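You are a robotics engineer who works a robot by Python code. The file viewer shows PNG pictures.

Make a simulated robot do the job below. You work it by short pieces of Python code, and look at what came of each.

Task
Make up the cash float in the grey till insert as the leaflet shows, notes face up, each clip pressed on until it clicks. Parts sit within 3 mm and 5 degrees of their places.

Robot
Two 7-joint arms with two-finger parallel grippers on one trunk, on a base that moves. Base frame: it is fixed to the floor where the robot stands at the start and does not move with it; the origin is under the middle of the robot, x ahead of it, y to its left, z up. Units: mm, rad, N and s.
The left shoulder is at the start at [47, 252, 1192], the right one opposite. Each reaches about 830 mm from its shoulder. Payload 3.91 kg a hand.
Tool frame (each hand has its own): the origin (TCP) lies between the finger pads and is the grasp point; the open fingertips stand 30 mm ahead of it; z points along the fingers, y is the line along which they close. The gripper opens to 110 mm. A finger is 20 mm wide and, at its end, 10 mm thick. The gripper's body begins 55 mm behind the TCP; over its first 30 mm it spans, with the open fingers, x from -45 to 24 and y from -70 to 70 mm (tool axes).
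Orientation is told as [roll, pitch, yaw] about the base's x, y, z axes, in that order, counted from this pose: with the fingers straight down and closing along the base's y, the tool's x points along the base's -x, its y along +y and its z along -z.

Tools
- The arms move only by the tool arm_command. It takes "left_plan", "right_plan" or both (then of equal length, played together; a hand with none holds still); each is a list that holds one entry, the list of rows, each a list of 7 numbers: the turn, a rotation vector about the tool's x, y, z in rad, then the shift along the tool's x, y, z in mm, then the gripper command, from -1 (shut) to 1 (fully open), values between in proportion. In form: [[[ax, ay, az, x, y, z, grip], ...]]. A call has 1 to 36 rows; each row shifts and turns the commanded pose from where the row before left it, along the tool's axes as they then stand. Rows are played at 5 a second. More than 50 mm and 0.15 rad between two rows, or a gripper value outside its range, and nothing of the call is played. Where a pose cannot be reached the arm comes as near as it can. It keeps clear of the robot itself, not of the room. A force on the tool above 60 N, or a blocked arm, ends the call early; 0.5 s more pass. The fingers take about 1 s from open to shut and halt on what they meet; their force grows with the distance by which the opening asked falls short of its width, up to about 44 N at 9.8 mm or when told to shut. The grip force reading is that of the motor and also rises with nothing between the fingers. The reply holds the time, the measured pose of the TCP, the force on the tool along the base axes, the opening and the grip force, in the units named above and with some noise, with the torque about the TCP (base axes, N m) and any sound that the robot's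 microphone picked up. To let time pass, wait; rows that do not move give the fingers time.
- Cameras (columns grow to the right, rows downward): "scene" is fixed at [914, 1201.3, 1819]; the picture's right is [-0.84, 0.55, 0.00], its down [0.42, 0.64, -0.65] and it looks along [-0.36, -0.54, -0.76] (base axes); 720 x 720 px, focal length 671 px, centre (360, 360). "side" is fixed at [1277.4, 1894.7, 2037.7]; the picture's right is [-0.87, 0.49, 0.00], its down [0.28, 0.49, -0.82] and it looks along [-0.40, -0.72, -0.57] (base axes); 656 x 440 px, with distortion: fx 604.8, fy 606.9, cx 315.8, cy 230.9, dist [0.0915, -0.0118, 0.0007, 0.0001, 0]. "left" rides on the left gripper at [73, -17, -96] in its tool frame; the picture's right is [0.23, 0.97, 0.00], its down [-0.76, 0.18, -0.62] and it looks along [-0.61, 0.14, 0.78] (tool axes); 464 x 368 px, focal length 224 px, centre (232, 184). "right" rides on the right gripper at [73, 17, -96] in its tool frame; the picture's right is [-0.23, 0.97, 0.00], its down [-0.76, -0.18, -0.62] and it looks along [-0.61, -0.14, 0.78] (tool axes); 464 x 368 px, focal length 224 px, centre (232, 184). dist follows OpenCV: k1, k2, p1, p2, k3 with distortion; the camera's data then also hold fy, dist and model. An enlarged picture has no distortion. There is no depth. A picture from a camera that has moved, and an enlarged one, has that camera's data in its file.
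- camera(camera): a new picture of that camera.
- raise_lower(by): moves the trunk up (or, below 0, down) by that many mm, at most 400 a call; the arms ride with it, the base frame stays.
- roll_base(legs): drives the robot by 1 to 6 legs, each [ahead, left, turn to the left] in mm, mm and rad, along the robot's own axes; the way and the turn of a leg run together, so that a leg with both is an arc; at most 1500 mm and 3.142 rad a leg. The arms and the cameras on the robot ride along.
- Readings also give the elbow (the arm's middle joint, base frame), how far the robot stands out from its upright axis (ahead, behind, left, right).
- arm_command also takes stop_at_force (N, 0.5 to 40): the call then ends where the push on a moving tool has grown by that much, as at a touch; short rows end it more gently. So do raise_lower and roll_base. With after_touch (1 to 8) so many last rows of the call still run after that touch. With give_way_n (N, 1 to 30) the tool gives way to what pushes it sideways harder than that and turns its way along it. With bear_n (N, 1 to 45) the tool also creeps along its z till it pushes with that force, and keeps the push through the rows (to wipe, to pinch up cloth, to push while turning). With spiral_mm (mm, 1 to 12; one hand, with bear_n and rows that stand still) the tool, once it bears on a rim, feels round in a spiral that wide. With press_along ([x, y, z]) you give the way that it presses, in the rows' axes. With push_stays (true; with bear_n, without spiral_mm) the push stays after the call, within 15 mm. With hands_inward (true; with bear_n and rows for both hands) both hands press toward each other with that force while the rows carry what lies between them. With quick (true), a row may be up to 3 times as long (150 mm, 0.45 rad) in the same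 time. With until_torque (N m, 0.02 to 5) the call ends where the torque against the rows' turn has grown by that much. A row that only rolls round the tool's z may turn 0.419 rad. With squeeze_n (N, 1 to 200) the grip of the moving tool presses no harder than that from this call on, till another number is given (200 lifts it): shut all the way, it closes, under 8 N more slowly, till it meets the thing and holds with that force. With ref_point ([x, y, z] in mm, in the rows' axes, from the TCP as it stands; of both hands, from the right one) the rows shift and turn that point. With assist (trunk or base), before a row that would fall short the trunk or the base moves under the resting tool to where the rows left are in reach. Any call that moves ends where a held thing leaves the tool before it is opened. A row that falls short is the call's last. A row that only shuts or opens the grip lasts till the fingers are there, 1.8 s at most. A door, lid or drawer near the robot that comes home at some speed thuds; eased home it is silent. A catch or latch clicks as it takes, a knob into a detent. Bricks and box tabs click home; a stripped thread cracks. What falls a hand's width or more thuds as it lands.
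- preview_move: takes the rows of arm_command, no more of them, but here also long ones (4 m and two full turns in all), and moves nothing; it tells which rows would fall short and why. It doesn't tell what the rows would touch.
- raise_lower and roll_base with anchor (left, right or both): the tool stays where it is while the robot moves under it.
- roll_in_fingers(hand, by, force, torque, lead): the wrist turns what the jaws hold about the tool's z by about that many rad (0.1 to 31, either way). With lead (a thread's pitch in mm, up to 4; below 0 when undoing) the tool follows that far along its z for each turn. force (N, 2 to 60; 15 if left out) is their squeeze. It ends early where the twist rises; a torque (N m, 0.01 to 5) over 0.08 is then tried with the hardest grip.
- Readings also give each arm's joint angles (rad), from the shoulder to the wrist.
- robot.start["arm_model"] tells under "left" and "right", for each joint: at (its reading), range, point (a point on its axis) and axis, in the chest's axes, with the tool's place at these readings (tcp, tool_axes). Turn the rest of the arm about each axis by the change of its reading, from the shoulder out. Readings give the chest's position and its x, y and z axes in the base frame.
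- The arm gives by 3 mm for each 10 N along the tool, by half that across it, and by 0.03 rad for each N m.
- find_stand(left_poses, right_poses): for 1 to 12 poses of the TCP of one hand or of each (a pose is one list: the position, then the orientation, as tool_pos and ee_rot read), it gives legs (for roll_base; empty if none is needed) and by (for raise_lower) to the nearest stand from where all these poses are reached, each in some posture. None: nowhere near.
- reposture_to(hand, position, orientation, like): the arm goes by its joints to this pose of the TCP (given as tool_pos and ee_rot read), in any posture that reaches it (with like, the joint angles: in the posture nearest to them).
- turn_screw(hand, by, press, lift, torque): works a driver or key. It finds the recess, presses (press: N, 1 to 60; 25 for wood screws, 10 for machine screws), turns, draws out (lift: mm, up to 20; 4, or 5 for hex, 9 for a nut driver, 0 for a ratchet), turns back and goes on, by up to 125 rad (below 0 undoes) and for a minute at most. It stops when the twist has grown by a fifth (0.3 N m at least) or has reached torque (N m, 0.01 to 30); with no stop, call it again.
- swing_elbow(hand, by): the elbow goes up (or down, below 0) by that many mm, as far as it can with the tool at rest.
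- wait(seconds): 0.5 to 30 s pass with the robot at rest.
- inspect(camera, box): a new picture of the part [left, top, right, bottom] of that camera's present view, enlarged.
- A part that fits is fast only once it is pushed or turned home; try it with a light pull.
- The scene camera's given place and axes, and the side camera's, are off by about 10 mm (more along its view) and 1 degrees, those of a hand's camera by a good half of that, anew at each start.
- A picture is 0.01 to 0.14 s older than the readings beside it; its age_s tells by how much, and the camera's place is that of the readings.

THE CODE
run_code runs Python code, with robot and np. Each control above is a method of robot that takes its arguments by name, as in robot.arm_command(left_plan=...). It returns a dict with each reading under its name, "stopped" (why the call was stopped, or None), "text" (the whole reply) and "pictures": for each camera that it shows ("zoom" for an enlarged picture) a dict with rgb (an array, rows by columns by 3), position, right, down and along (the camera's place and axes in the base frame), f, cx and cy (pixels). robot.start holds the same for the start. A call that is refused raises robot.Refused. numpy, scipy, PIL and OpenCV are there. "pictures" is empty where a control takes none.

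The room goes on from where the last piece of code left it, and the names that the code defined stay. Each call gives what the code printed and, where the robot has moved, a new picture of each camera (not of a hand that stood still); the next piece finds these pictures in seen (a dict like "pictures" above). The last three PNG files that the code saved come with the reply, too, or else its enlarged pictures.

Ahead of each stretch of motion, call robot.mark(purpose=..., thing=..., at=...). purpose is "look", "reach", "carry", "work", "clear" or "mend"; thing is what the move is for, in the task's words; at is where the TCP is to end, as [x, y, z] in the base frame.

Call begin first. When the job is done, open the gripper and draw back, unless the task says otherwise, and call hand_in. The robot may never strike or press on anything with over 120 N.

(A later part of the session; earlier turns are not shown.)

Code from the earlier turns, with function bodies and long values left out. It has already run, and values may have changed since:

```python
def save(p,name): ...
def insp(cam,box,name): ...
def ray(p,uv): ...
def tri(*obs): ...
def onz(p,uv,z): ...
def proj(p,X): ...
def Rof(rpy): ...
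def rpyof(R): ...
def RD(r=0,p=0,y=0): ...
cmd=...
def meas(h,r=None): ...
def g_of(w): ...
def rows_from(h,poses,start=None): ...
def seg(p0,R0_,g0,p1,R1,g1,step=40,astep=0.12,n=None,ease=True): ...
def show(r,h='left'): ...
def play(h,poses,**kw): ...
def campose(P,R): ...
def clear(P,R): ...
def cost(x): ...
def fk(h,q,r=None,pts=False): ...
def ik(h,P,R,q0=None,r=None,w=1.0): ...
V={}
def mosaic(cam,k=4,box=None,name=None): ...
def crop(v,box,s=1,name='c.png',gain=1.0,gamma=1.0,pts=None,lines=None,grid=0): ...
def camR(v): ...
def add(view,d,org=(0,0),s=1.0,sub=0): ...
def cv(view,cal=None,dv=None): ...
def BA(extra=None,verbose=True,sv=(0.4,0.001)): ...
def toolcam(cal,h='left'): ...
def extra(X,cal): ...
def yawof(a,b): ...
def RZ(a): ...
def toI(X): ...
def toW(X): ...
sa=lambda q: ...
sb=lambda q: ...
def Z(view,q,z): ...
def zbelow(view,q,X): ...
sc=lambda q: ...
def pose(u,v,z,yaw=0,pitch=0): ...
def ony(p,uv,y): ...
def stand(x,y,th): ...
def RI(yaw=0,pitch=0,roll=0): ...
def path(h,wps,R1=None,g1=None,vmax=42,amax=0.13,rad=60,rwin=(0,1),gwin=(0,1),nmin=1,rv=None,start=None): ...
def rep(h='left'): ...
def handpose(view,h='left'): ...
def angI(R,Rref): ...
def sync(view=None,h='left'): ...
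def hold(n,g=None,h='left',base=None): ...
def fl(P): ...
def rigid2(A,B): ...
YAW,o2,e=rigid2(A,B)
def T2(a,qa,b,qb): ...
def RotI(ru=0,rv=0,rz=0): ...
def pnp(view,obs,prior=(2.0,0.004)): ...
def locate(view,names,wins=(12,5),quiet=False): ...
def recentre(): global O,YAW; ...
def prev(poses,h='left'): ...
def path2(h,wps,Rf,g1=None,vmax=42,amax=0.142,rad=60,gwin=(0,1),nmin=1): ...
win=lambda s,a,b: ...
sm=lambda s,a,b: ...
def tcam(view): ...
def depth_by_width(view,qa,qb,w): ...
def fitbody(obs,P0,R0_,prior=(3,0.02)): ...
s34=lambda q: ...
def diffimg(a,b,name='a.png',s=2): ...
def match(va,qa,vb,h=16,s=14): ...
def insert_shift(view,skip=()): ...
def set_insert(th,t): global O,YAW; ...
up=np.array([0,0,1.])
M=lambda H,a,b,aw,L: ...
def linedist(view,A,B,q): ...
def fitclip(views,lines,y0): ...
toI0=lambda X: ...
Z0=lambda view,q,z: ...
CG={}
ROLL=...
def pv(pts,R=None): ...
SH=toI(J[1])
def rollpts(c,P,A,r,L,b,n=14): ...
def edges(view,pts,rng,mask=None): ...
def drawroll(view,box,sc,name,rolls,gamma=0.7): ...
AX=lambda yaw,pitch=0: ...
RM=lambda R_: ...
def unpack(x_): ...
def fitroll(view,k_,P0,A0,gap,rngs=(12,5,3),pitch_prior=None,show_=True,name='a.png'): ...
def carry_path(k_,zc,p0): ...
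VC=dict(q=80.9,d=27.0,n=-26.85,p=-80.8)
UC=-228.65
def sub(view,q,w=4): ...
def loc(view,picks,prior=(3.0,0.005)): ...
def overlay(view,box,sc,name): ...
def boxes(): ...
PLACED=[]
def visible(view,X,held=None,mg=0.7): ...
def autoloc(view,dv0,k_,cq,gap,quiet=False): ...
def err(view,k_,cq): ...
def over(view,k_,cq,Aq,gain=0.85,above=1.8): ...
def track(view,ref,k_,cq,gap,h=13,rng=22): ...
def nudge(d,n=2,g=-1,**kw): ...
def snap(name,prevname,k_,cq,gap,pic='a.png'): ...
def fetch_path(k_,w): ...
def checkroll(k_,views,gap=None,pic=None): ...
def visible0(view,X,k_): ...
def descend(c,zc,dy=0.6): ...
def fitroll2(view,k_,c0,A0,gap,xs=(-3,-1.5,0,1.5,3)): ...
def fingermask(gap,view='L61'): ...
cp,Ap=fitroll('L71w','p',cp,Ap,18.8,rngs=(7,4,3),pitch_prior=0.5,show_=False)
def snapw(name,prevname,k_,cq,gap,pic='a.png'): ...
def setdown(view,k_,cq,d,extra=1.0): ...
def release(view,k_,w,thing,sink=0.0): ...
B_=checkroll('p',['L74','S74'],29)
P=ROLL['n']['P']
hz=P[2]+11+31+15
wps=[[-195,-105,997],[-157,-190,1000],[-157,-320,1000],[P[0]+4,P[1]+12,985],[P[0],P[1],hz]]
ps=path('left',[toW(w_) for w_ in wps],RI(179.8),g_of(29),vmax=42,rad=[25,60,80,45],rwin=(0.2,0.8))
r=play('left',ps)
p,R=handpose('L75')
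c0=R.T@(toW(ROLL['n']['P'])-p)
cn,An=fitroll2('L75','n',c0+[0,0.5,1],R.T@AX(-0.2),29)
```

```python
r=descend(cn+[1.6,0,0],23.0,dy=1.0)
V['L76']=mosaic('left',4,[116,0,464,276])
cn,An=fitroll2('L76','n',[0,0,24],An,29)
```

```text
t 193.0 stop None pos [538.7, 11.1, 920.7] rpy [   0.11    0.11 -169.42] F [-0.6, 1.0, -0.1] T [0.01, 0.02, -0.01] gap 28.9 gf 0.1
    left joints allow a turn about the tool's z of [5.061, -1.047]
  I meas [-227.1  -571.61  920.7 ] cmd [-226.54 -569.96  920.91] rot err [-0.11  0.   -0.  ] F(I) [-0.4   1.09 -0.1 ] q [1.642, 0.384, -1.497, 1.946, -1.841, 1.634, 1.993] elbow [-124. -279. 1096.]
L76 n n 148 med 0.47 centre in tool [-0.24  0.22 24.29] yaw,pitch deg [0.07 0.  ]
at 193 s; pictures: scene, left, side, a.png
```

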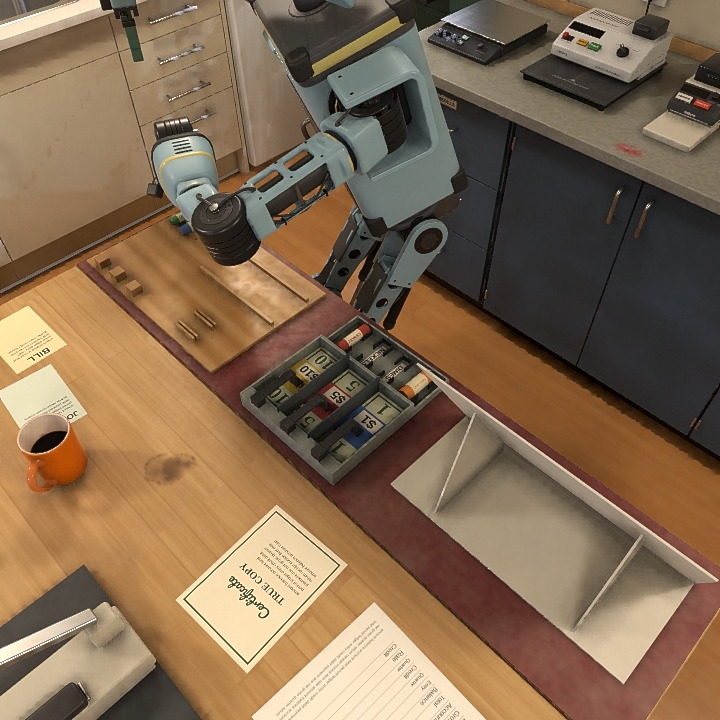

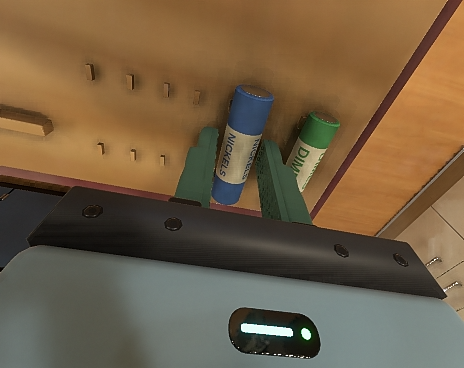

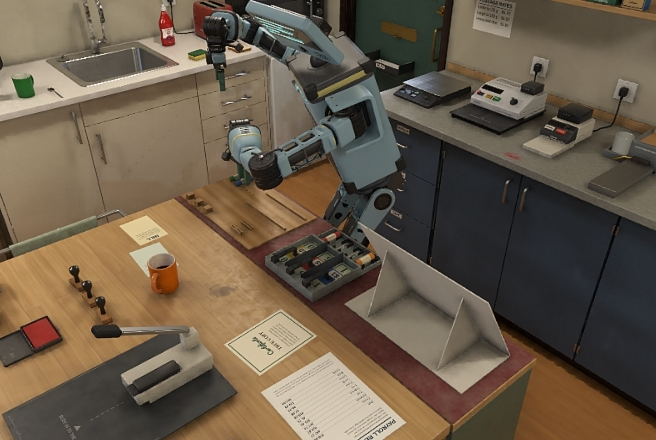

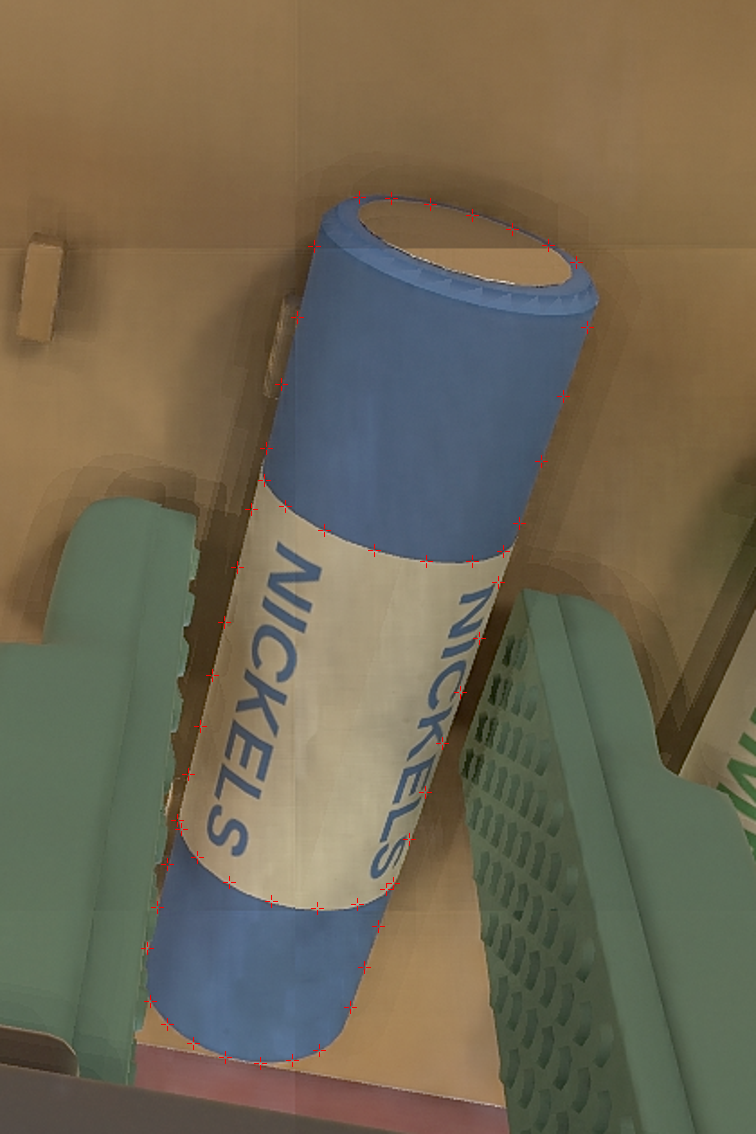

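```python
r=play('left',hold(4,-1));rep()
assert 19.5<r['left_finger_gap']<22.5
sync(None);s0=toI(cmd['left']['p']);hz=CG['n']['z']+9+11+24.3
wps=[[s0[0],s0[1],995],[-158,-320,1002],[-160,-160,1002],[UC-1.5,VC['n']-1,995],[UC-1.5,VC['n']-1,hz]]
ps=path('left',[toW(w) for w in wps],RI(180.1),-1,vmax=40,rad=[50,80,70,28],rwin=(0.2,0.8))
print(min(np.linalg.norm((toI(P)+[0,0,190]-SH)) for P,_,_ in ps));print([toI(P).round(0).tolist() for P,_,_ in ps[-6:]])
assert 'every row' in prev(ps)
robot.mark(purpose='carry',thing='roll of nickels',at=fl(toW([UC,VC['n'],917.5])))
r=play('left',ps);rep();print(r.get('heard'))
mosaic('left',4,[0,0,348,276],'L77');V['S77']=mosaic('scene',6,[310,290,430,410])
```

```text
t 194.1 stop None pos [538.6, 11.1, 920.2] rpy [   0.11    0.11 -169.42] F [0.2, 0.2, -0.2] T [0.03, 0.0, 0.0] gap 20.9 gf 43.9
    left joints allow a turn about the tool's z of [5.061, -1.047]
  I meas [-227.2  -571.59  920.2 ] cmd [-226.54 -569.96  920.91] rot err [-0.11  0.   -0.  ] F(I) [ 0.23  0.16 -0.2 ] q [1.641, 0.384, -1.497, 1.946, -1.841, 1.634, 1.993] elbow [-124. -279. 1096.]
283.78917542735945
[[-180.0, -126.0, 1000.0], [-197.0, -90.0, 998.0], [-215.0, -56.0, 996.0], [-230.0, -29.0, 977.0], [-230.0, -28.0, 951.0], [-230.0, -28.0, 938.0]]
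19 every row is in reach
t 198.4 stop None pos [433.2, 546.2, 940.0] rpy [  -0.4     0.   -168.97] F [-0.1, 0.4, -1.8] T [-0.02, 0.0, -0.03] gap 20.9 gf 44.0
    left joints allow a turn about the tool's z of [3.491, -2.443]
  I meas [-230.76  -26.22  940.  ] cmd [-230.15  -27.85  937.5 ] rot err [0.4  0.   0.17] F(I) [-0.02  0.41 -1.8 ] q [1.651, 2.274, -1.677, 2.36, -1.677, 1.215, 0.552] elbow [-494.   95. 1241.]
None
at 198 s; pictures: scene, left, side, L77.png
```

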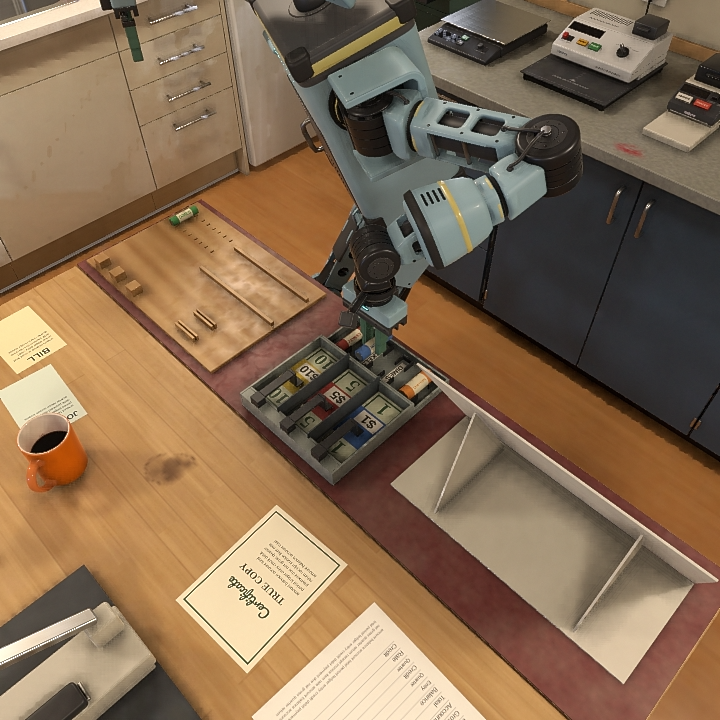

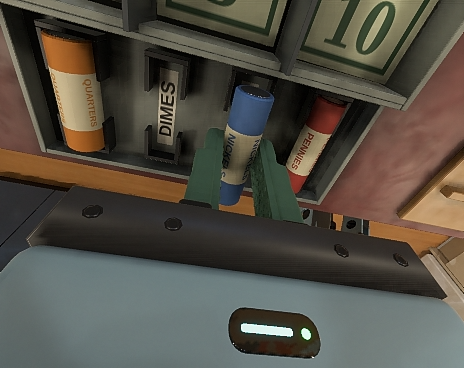

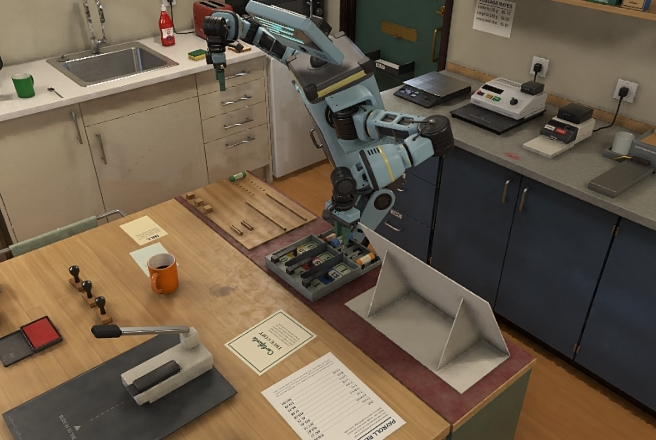

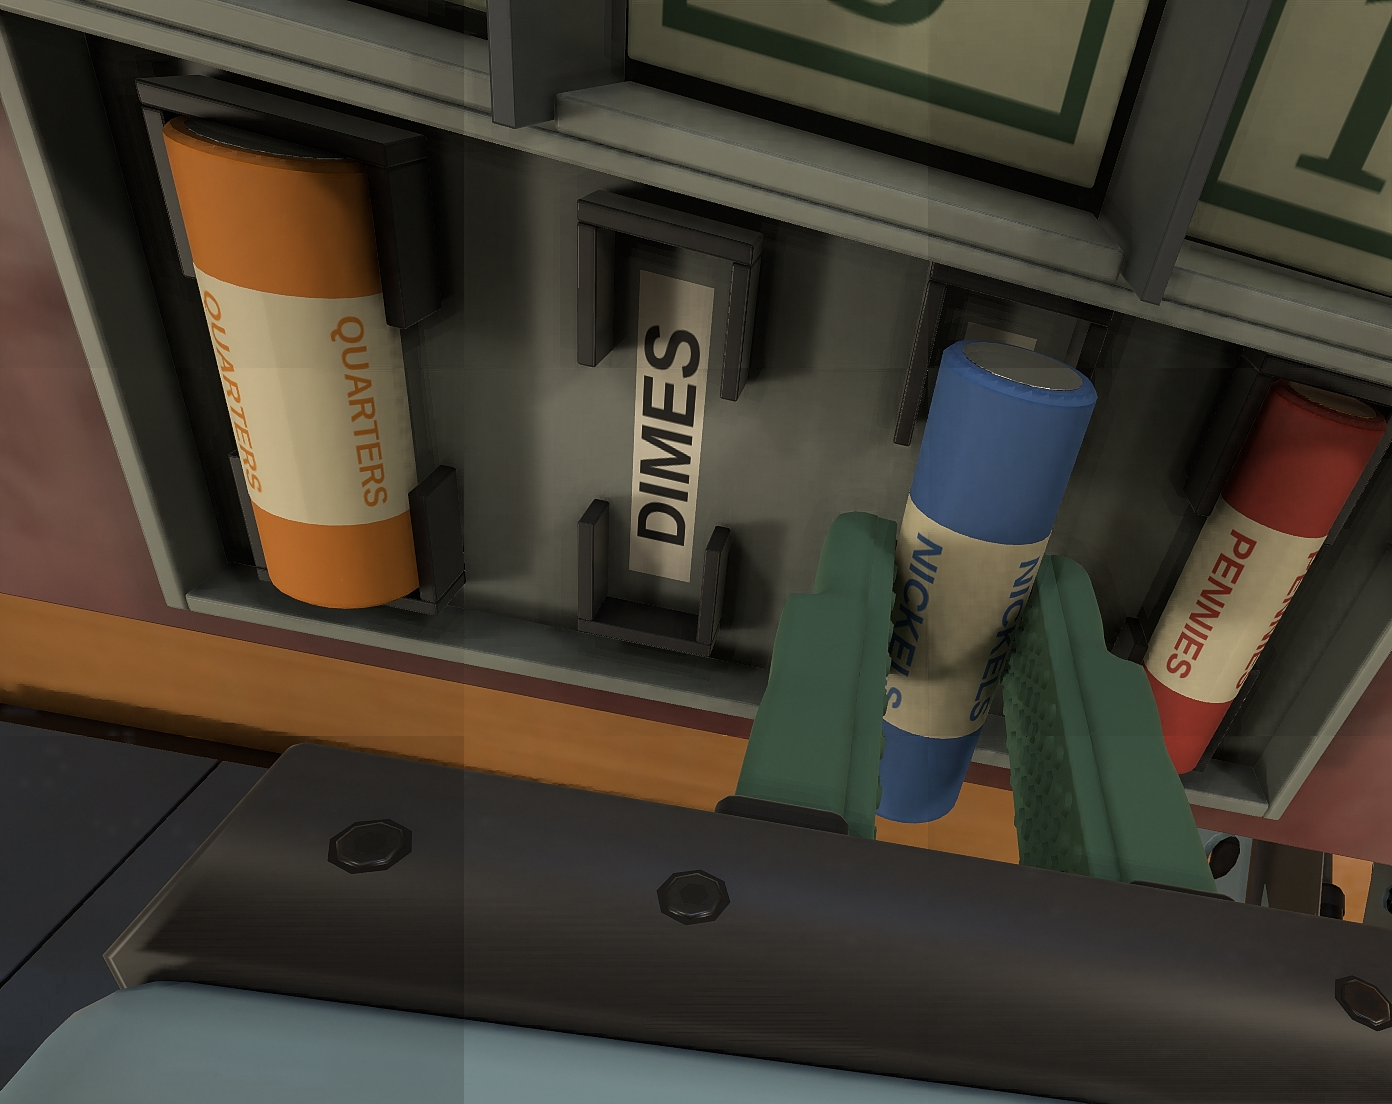

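```python
p,R=loc('L77',dict(dfl=(640,270),dfr=(714,287),dnl=(628.5,570.5),dnr=(689.5,582),nfl=(968,322),nfr=(1036.5,338)))
cn,An=fitroll('L77','n',cn,An,20.9,rngs=(7,4,3),pitch_prior=0.5,show_=False);Aq=An
print('roll',err('L77','n',cn),np.degrees((RZ(YAW).T@R@An)[1:]))
overlay('L77',[100,60,1392,850],0.9,'a.png')
drawroll('S77',[240,220,520,460],3,'b.png',[(p+R@cn,R@An,11,78,18)])
```

```text
L77 {'dfl': 0.3, 'dfr': 0.2, 'dnl': 0.2, 'dnr': 0.3, 'nfl': 0.1, 'nfr': 0.4} [ 0.28 -1.11 -0.46] [-2.82 -1.06 -0.55]
hand [-230.56  -26.66  939.62] [0.35 0.13 0.18]
L77 n n 105 med 0.28 centre in tool [ 0.1   0.2  23.07] yaw,pitch deg [ 0.04 -0.1 ]
roll [-1.87  0.13 23.35] [ 0.14 -0.03]
at 198 s; pictures: a.png, b.png
```

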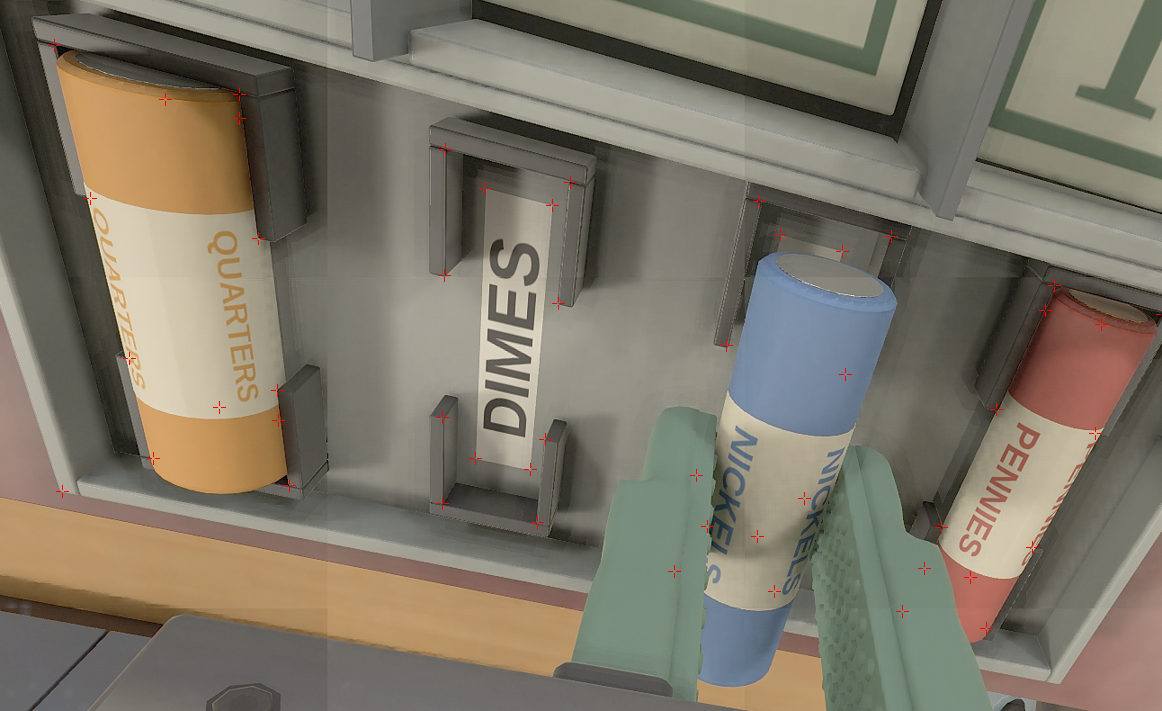

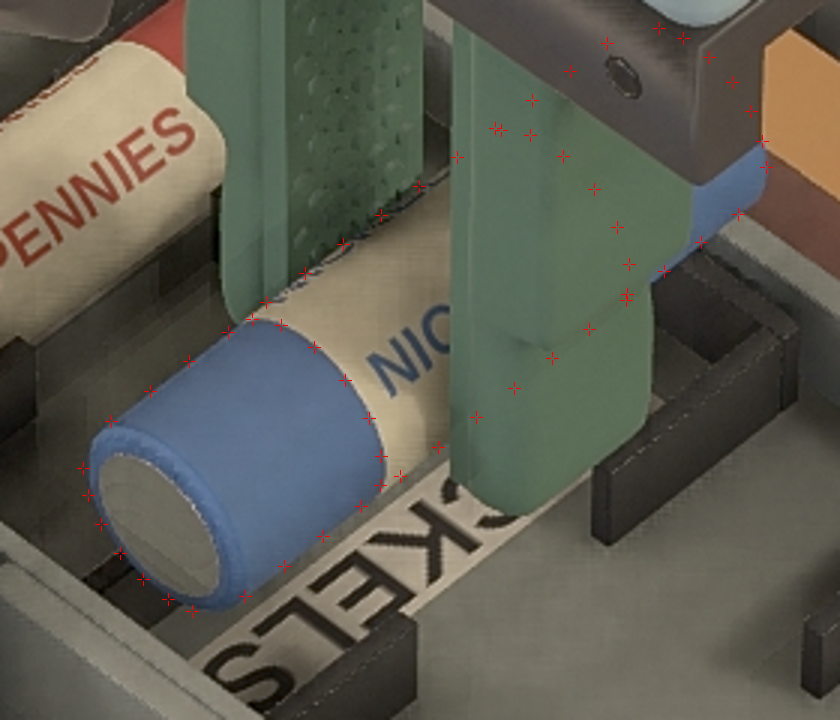

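```python
ps=over('L77','n',cn,An,gain=0.7,above=2.6)
r=play('left',ps,stop_at_force=3);rep()
p,R=snapw('L78','L77','n',cn,20.9)
```

```text
t 199.5 stop None pos [434.2, 546.3, 929.3] rpy [  -0.29    0.   -168.97] F [0.8, 0.5, -2.1] T [0.03, 0.04, 0.03] gap 20.9 gf 43.7
    left joints allow a turn about the tool's z of [3.491, -2.443]
  I meas [-229.76  -26.31  929.3 ] cmd [-229.26  -26.75  929.87] rot err [-0.07 -0.13  0.09] F(I) [ 0.88  0.34 -2.1 ] q [1.67, 2.258, -1.721, 2.347, -1.707, 1.199, 0.559] elbow [-491.   95. 1235.]
L78 19 19 med 0.24 dv [-1.  -0.6 -1.6 -2.   0.3 -1.5] hand [-229.28  -26.16  929.5 ] [0.32 0.02 0.19]
  roll [-0.54  0.62 13.23] axis [0.15 0.08]
at 199 s; pictures: scene, left, side, a.png
```

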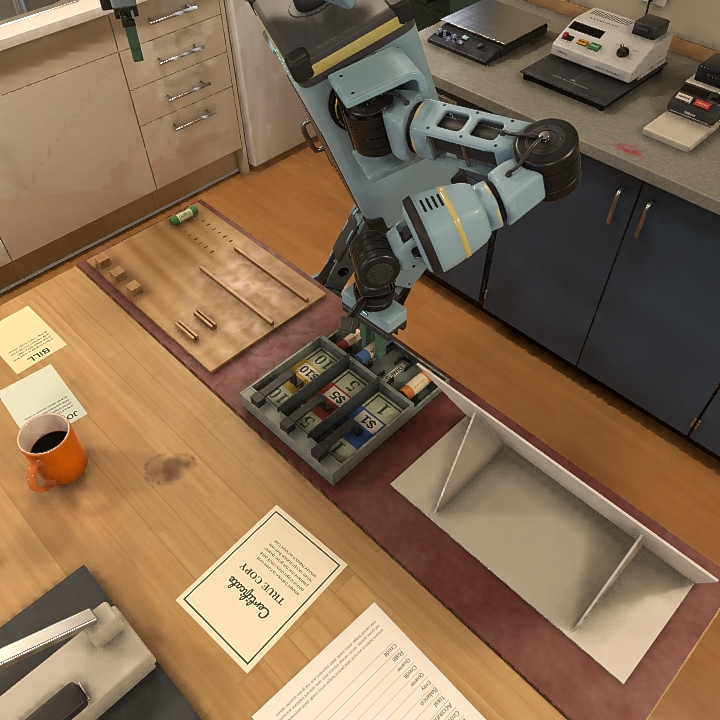

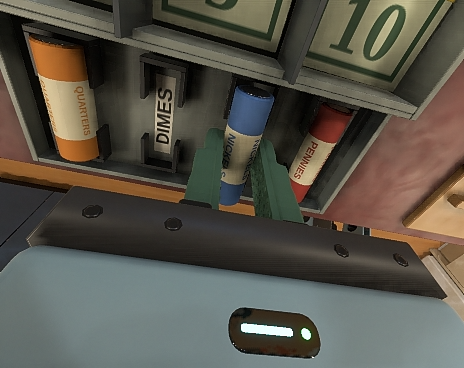

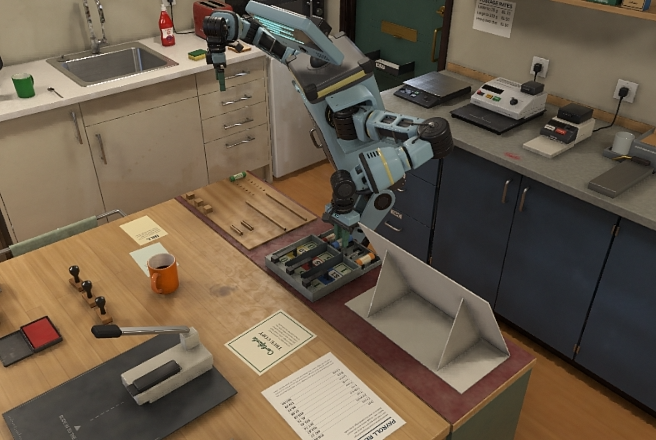

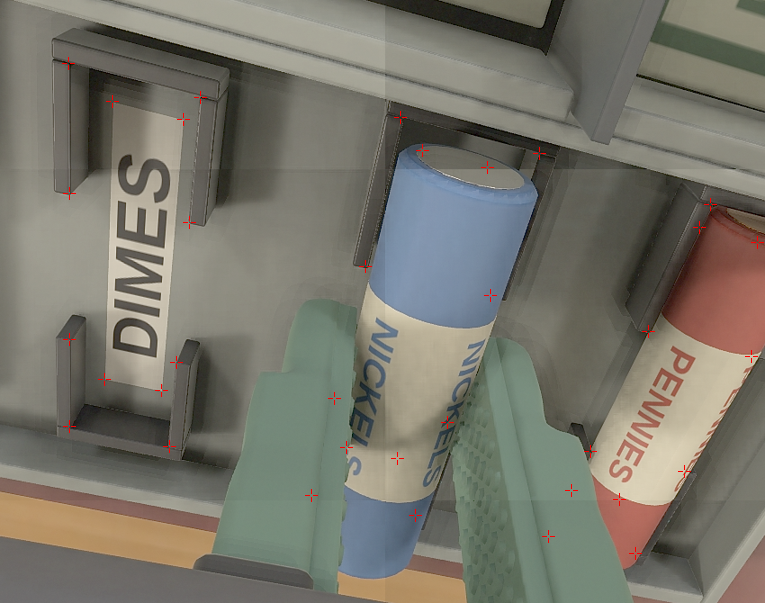

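```python
r=setdown('L78','n',cn,(0.7,-0.5),extra=1.2)
p,R=snapw('L79','L78','n',cn,20.9)
```

```text
t 201.6 stop stopped in row 7 (left hand): the force on the tool changed by as much as was asked; the commanded pose now lies on the row's line, as far along as the tool got pos [434.7, 544.4, 917.5] rpy [  -0.4     0.11 -168.97] F [1.3, 0.0, -1.5] T [0.02, -0.09, 0.01] gap 20.9 gf 44.0
    left joints allow a turn about the tool's z of [3.491, -2.443]
    stopped in row 7 (left hand) the force on the tool changed by as much as was asked; the commanded pose now lies on the row's line, as far along as the tool got
  I meas [-229.63  -28.27  917.5 ] cmd [-228.58  -26.66  915.07] rot err [ 0.08 -0.13  0.08] F(I) [ 1.28 -0.24 -1.5 ] q [1.662, 2.236, -1.761, 2.334, -1.74, 1.161, 0.574] elbow [-479.   96. 1234.]
None
L79 19 19 med 0.27 dv [-0.9 -1.3 -0.7 -2.2 -0.9 -2. ] hand [-227.88  -26.5   916.36] [0.3  0.03 0.2 ]
  roll [0.86 0.27 0.09] axis [0.16 0.07]
at 202 s; pictures: scene, left, side, a.png
```

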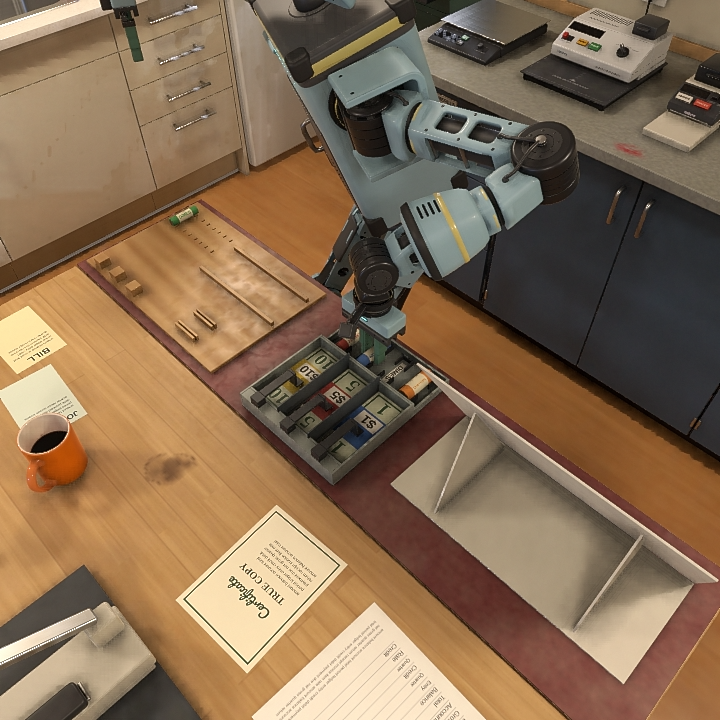

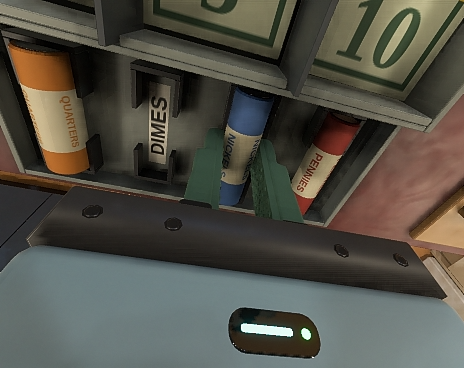

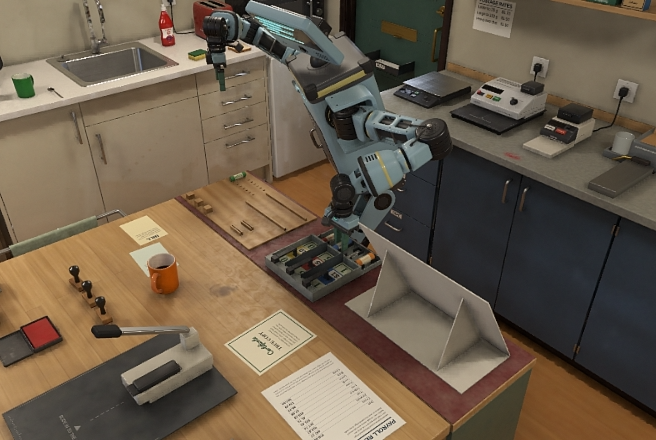

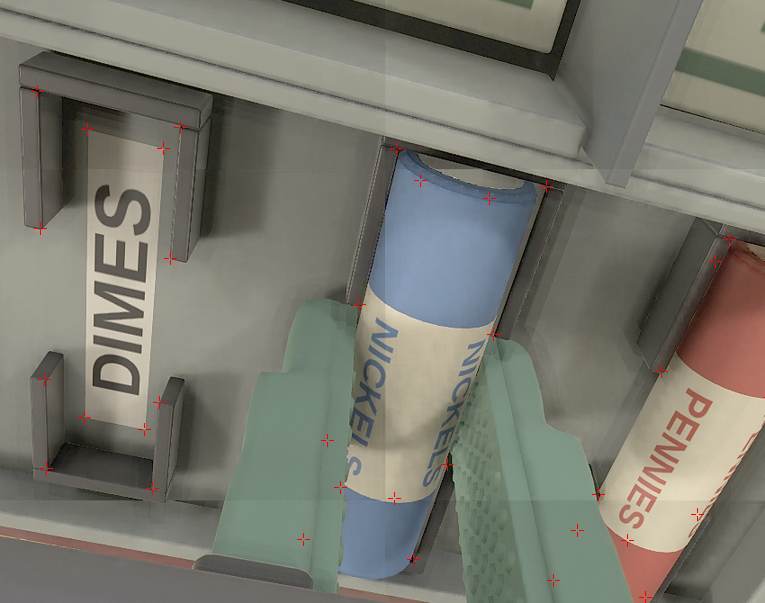

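```python
r=release('L79','n',28.5,'roll of nickels')
V['L80']=mosaic('left',4,[0,0,348,276]);p,R=track('L80','L77',None,cn,28.5)
V['S80']=mosaic('scene',6,[310,290,430,410])
B_=checkroll('n',['L80','S80'],28.5)
assert np.linalg.norm(toI(B_[0])-[UC,VC['n'],893.2])<1.6
drawroll('S80',[240,220,520,480],2.5,'b.png',[B_])
sync(None);P=ROLL['d']['P'];hz=P[2]+9.5+31+15
cmd['left']['p']=cmd['left']['p']+RZ(YAW)@[1.5,1,0]
wps=[[-200,-65,997],[-157,-180,1000],[-157,-320,1000],[P[0]+3,P[1]+12,983],[P[0],P[1],hz]]
ps=path('left',[toW(w_) for w_ in wps],RI(179.8),g_of(28.5),vmax=42,rad=[25,60,80,45],rwin=(0.2,0.8));assert 'every row' in prev(ps)
robot.mark(purpose='reach',thing='roll of dimes',at=fl(toW(ROLL['d']['P']+[0,0,25])))
r=play('left',ps);rep();print(r.get('heard'))
V['L81']=mosaic('left',4,[116,0,464,276])
p,R=handpose('L81');c0=R.T@(toW(ROLL['d']['P'])-p);print(c0)
cd,Ad=fitroll2('L81','d',c0,R.T@AX(-0.2),28.5)
```

```text
7 every row is in reach
t 203.5 stop None pos [440.7, 545.3, 965.5] rpy [  -0.4     0.11 -169.08] F [-0.5, -1.1, 0.5] T [-0.03, 0.01, 0.02] gap 29.0 gf 0.1
    left joints allow a turn about the tool's z of [3.491, -2.443]
  I meas [-223.56  -28.51  965.5 ] cmd [-221.88  -26.5   966.36] rot err [ 0.1  -0.14 -0.05] F(I) [-0.7  -0.99  0.5 ] q [1.667, 2.285, -1.578, 2.358, -1.602, 1.295, 0.534] elbow [-494.   95. 1242.]
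None
L80 20 18 med 0.45 dv [ 1.3 -0.5 -1.3  0.7 -2.  -1.2] hand [-223.16  -27.86  966.11] [ 0.44 -0.14  0.14]
n n 243 med 0.26 offset [ 0.78 -0.73 -0.38] yaw,pitch [0.05 0.33]
18 every row is in reach
t 207.4 stop None pos [547.6, -32.3, 954.7] rpy [   0.17   -0.11 -169.31] F [0.0, -0.2, -0.4] T [-0.02, 0.03, 0.0] gap 29.0 gf 0.0
    left joints allow a turn about the tool's z of [4.887, -1.047]
  I meas [-226.46 -615.91  954.7 ] cmd [-226.76 -615.3   950.66] rot err [-0.17  0.12  0.12] F(I) [-0.04 -0.2  -0.4 ] q [1.696, 0.257, -1.445, 1.808, -1.778, 1.681, 1.974] elbow [-131. -322. 1116.]
None
[-0.35 -0.15 60.13]
L81 d n 183 med 0.46 centre in tool [-0.12  0.89 59.55] yaw,pitch deg [ 0.09 -0.38]
at 207 s; pictures: scene, left, side, b.png, a.png
```

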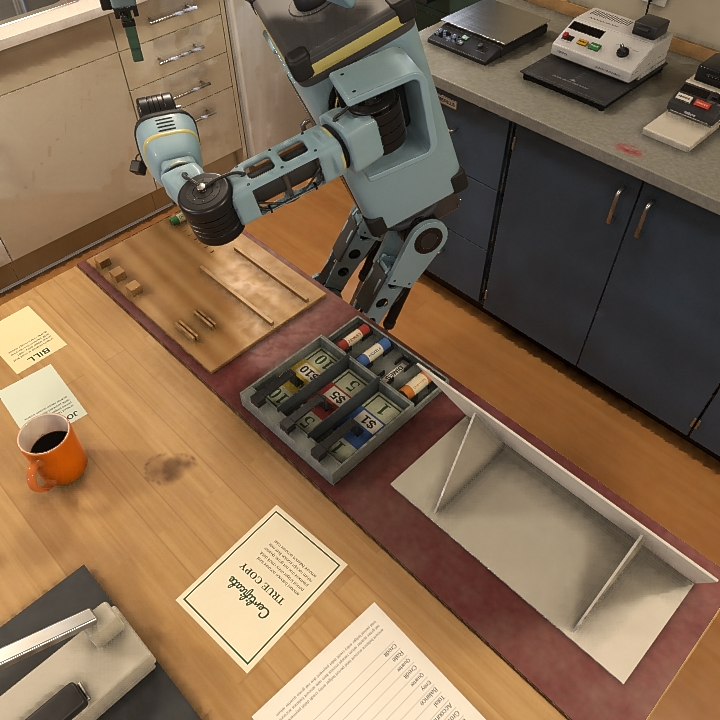

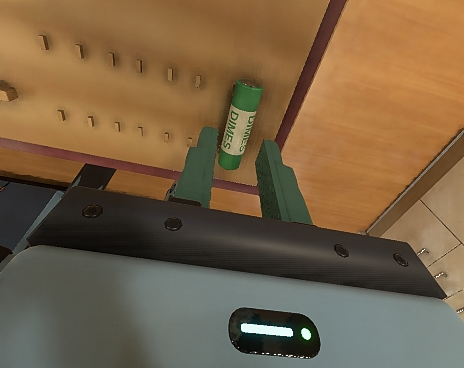

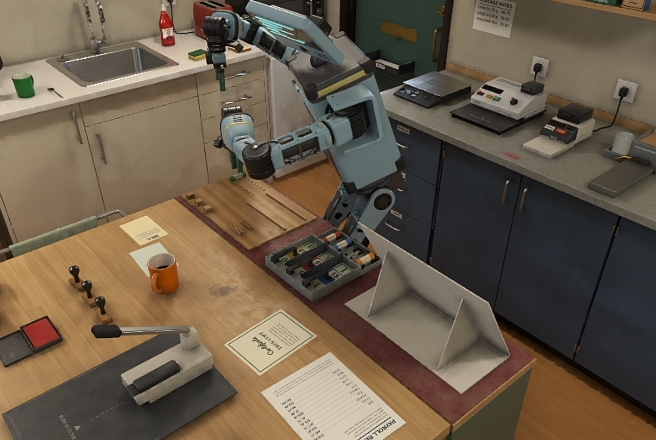

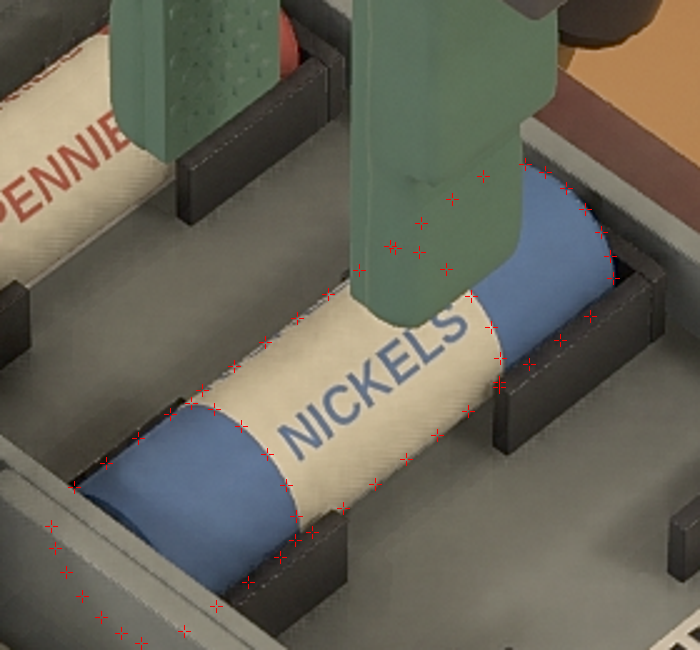

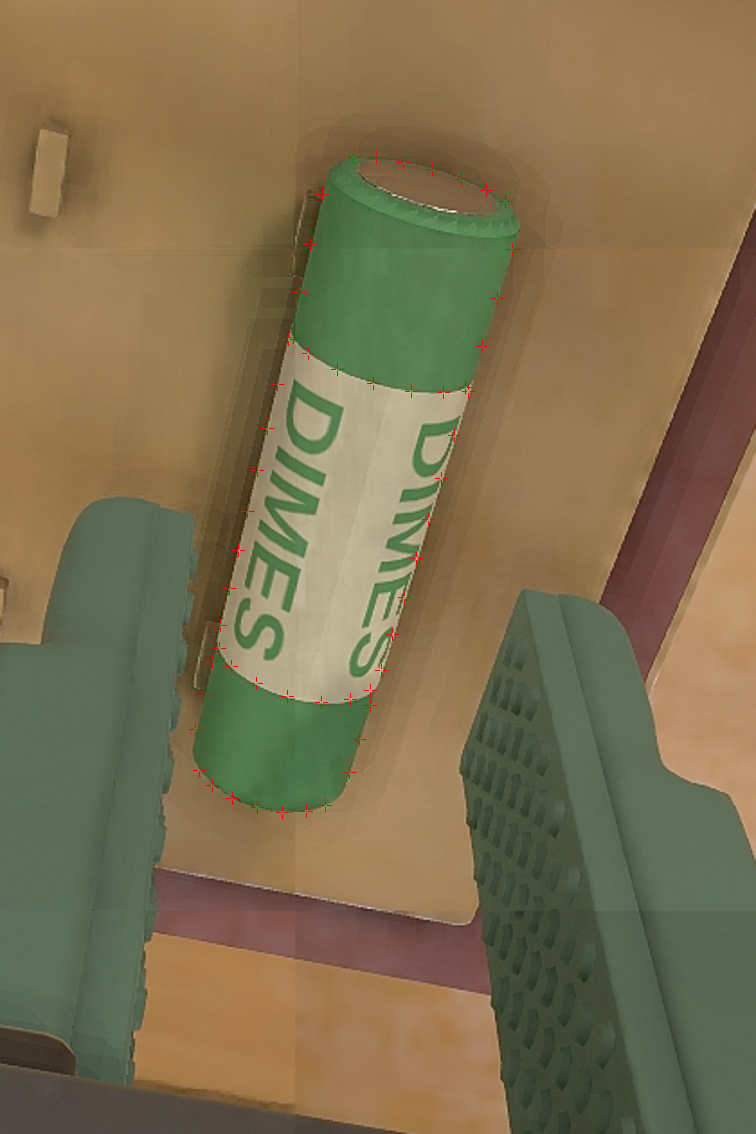

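```python
r=descend(cd+[0.4,0,0],24.8,dy=0.6)
V['L82']=mosaic('left',4,[116,0,464,276])
cd,Ad=fitroll2('L82','d',[0,0,25],Ad,29)
```

```text
t 209.3 stop None pos [547.5, -32.0, 919.5] rpy [   0.29   -0.11 -169.31] F [0.6, 0.4, 0.7] T [-0.01, -0.01, 0.0] gap 29.0 gf 0.1
    left joints allow a turn about the tool's z of [4.887, -1.222]
  I meas [-226.51 -615.6   919.5 ] cmd [-226.45 -616.31  919.95] rot err [-0.11  0.    0.  ] F(I) [0.66 0.28 0.7 ] q [1.646, 0.258, -1.489, 1.787, -1.843, 1.63, 1.96] elbow [-134. -320. 1098.]
L82 d n 181 med 0.5 centre in tool [ 0.3   0.19 25.26] yaw,pitch deg [ 0.09 -0.38]
at 209 s; pictures: scene, left, side, a.png
```

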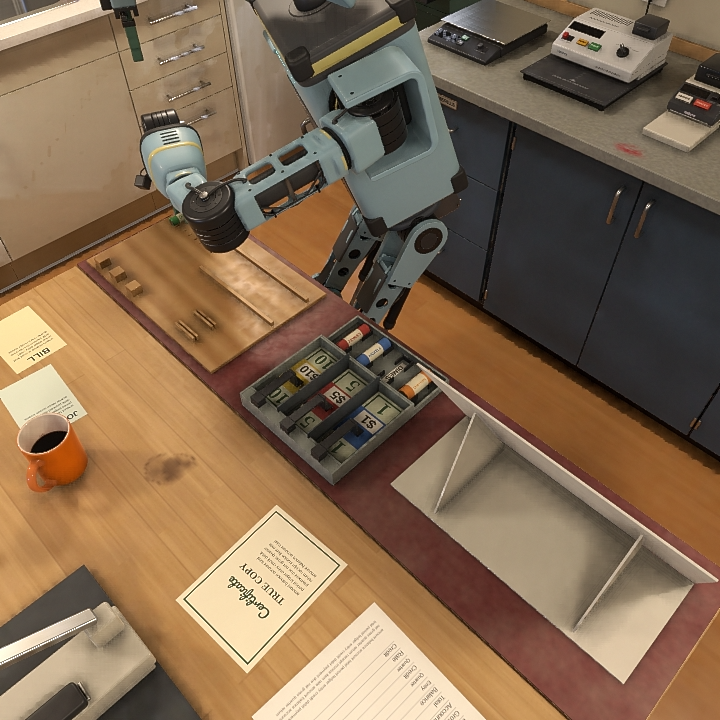

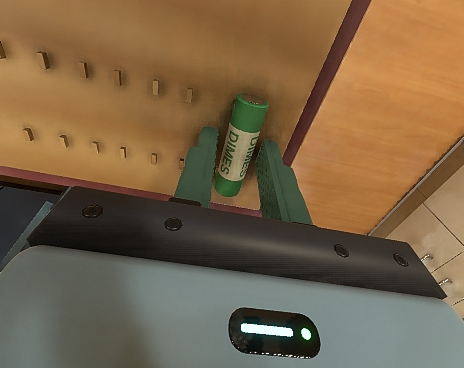

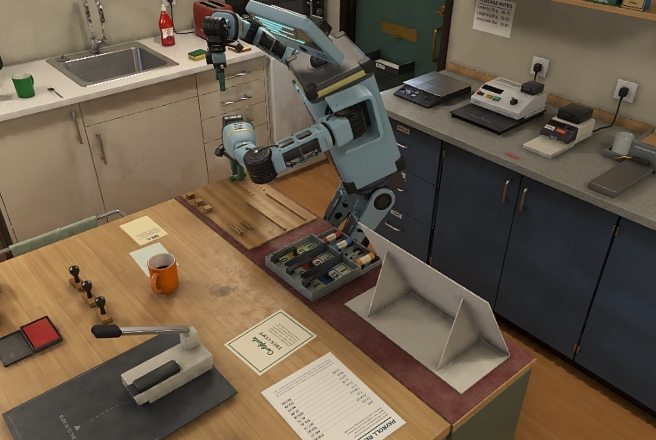

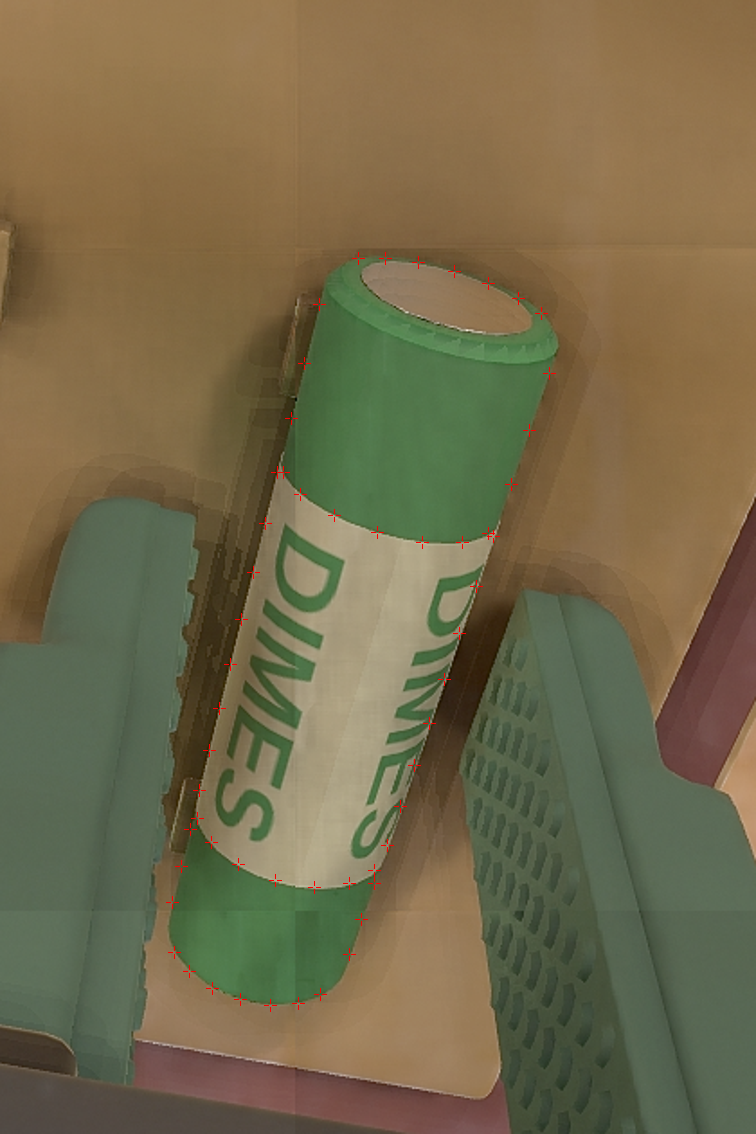

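```python
r=play('left',hold(4,-1));rep()
assert 16.5<r['left_finger_gap']<19.5
sync(None);s0=toI(cmd['left']['p']);hz=CG['d']['z']+8+9.5+25
wps=[[s0[0],s0[1],995],[-158,-320,1002],[-160,-150,1002],[UC-0.5,VC['d']-1.2,995],[UC-0.5,VC['d']-1.2,hz]]
ps=path('left',[toW(w) for w in wps],RI(180.0),-1,vmax=40,rad=[50,80,80,30],rwin=(0.2,0.8))
print(min(np.linalg.norm((toI(P)+[0,0,190]-SH)) for P,_,_ in ps));print([toI(P).round(0).tolist() for P,_,_ in ps[-6:]])
assert 'every row' in prev(ps)
robot.mark(purpose='carry',thing='roll of dimes',at=fl(toW([UC,VC['d'],916.7])))
r=play('left',ps);rep();print(r.get('heard'))
V['L83']=mosaic('left',4,[0,0,464,276]);V['S83']=mosaic('scene',6,[330,300,450,420])
cd_=cd.copy();Aq=Ad
V['L77']['dv']=V['L77']['dv']
p,R=track('L83','L77','d',cd,17.9)
cd,Ad=fitroll('L83','d',cd,Ad,17.9,rngs=(7,4,3),pitch_prior=0.5,show_=False);Aq=Ad
print('roll',err('L83','d',cd),np.degrees((RZ(YAW).T@R@Ad)[1:]))
overlay('L83',[350,100,1650,880],1.0,'a.png')
drawroll('S83',[240,220,540,480],3,'b.png',[(p+R@cd,R@Ad,9.5,68,18)])
```

```text
t 210.5 stop None pos [547.5, -31.9, 919.6] rpy [   0.29   -0.11 -169.31] F [0.4, -0.9, -0.2] T [0.0, 0.02, -0.02] gap 17.6 gf 44.1
    left joints allow a turn about the tool's z of [4.887, -1.222]
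  I meas [-226.49 -615.5   919.6 ] cmd [-226.45 -616.31  919.95] rot err [-0.11  0.    0.  ] F(I) [ 0.22 -0.96 -0.2 ] q [1.646, 0.258, -1.489, 1.787, -1.843, 1.63, 1.96] elbow [-134. -320. 1098.]
284.33540821192764
[[-191.0, -71.0, 999.0], [-205.0, -35.0, 997.0], [-219.0, 1.0, 996.0], [-229.0, 25.0, 973.0], [-229.0, 26.0, 947.0], [-229.0, 26.0, 935.0]]
22 every row is in reach
t 215.3 stop None pos [426.2, 598.8, 934.2] rpy [   0.17    0.   -169.42] F [0.7, -0.4, -1.6] T [-0.01, -0.01, -0.01] gap 17.6 gf 43.8
    left joints allow a turn about the tool's z of [3.316, -2.618]
  I meas [-227.81   26.76  934.2 ] cmd [-229.15   25.8   934.7 ] rot err [-0.17  0.   -0.19] F(I) [ 0.61 -0.52 -1.6 ] q [1.677, 2.32, -1.714, 2.206, -1.625, 1.192, 0.332] elbow [-508.   97. 1239.]
None
L83 6 5 med 0.32 dv [ 0.6 -0.9 -1.1  0.5  0.3 -0.9] hand [-227.16   27.12  933.98] [-0.11 -0.05 -0.28]
  roll [ 1.81 -0.12 17.03] axis [-0.37  0.42]
L83 d n 100 med 0.26 centre in tool [ 0.29  0.25 24.9 ] yaw,pitch deg [ 0.07 -0.22]
roll [ 1.8  -0.18 17.39] [-0.34  0.26]
at 215 s; pictures: scene, left, side, a.png, b.png
```

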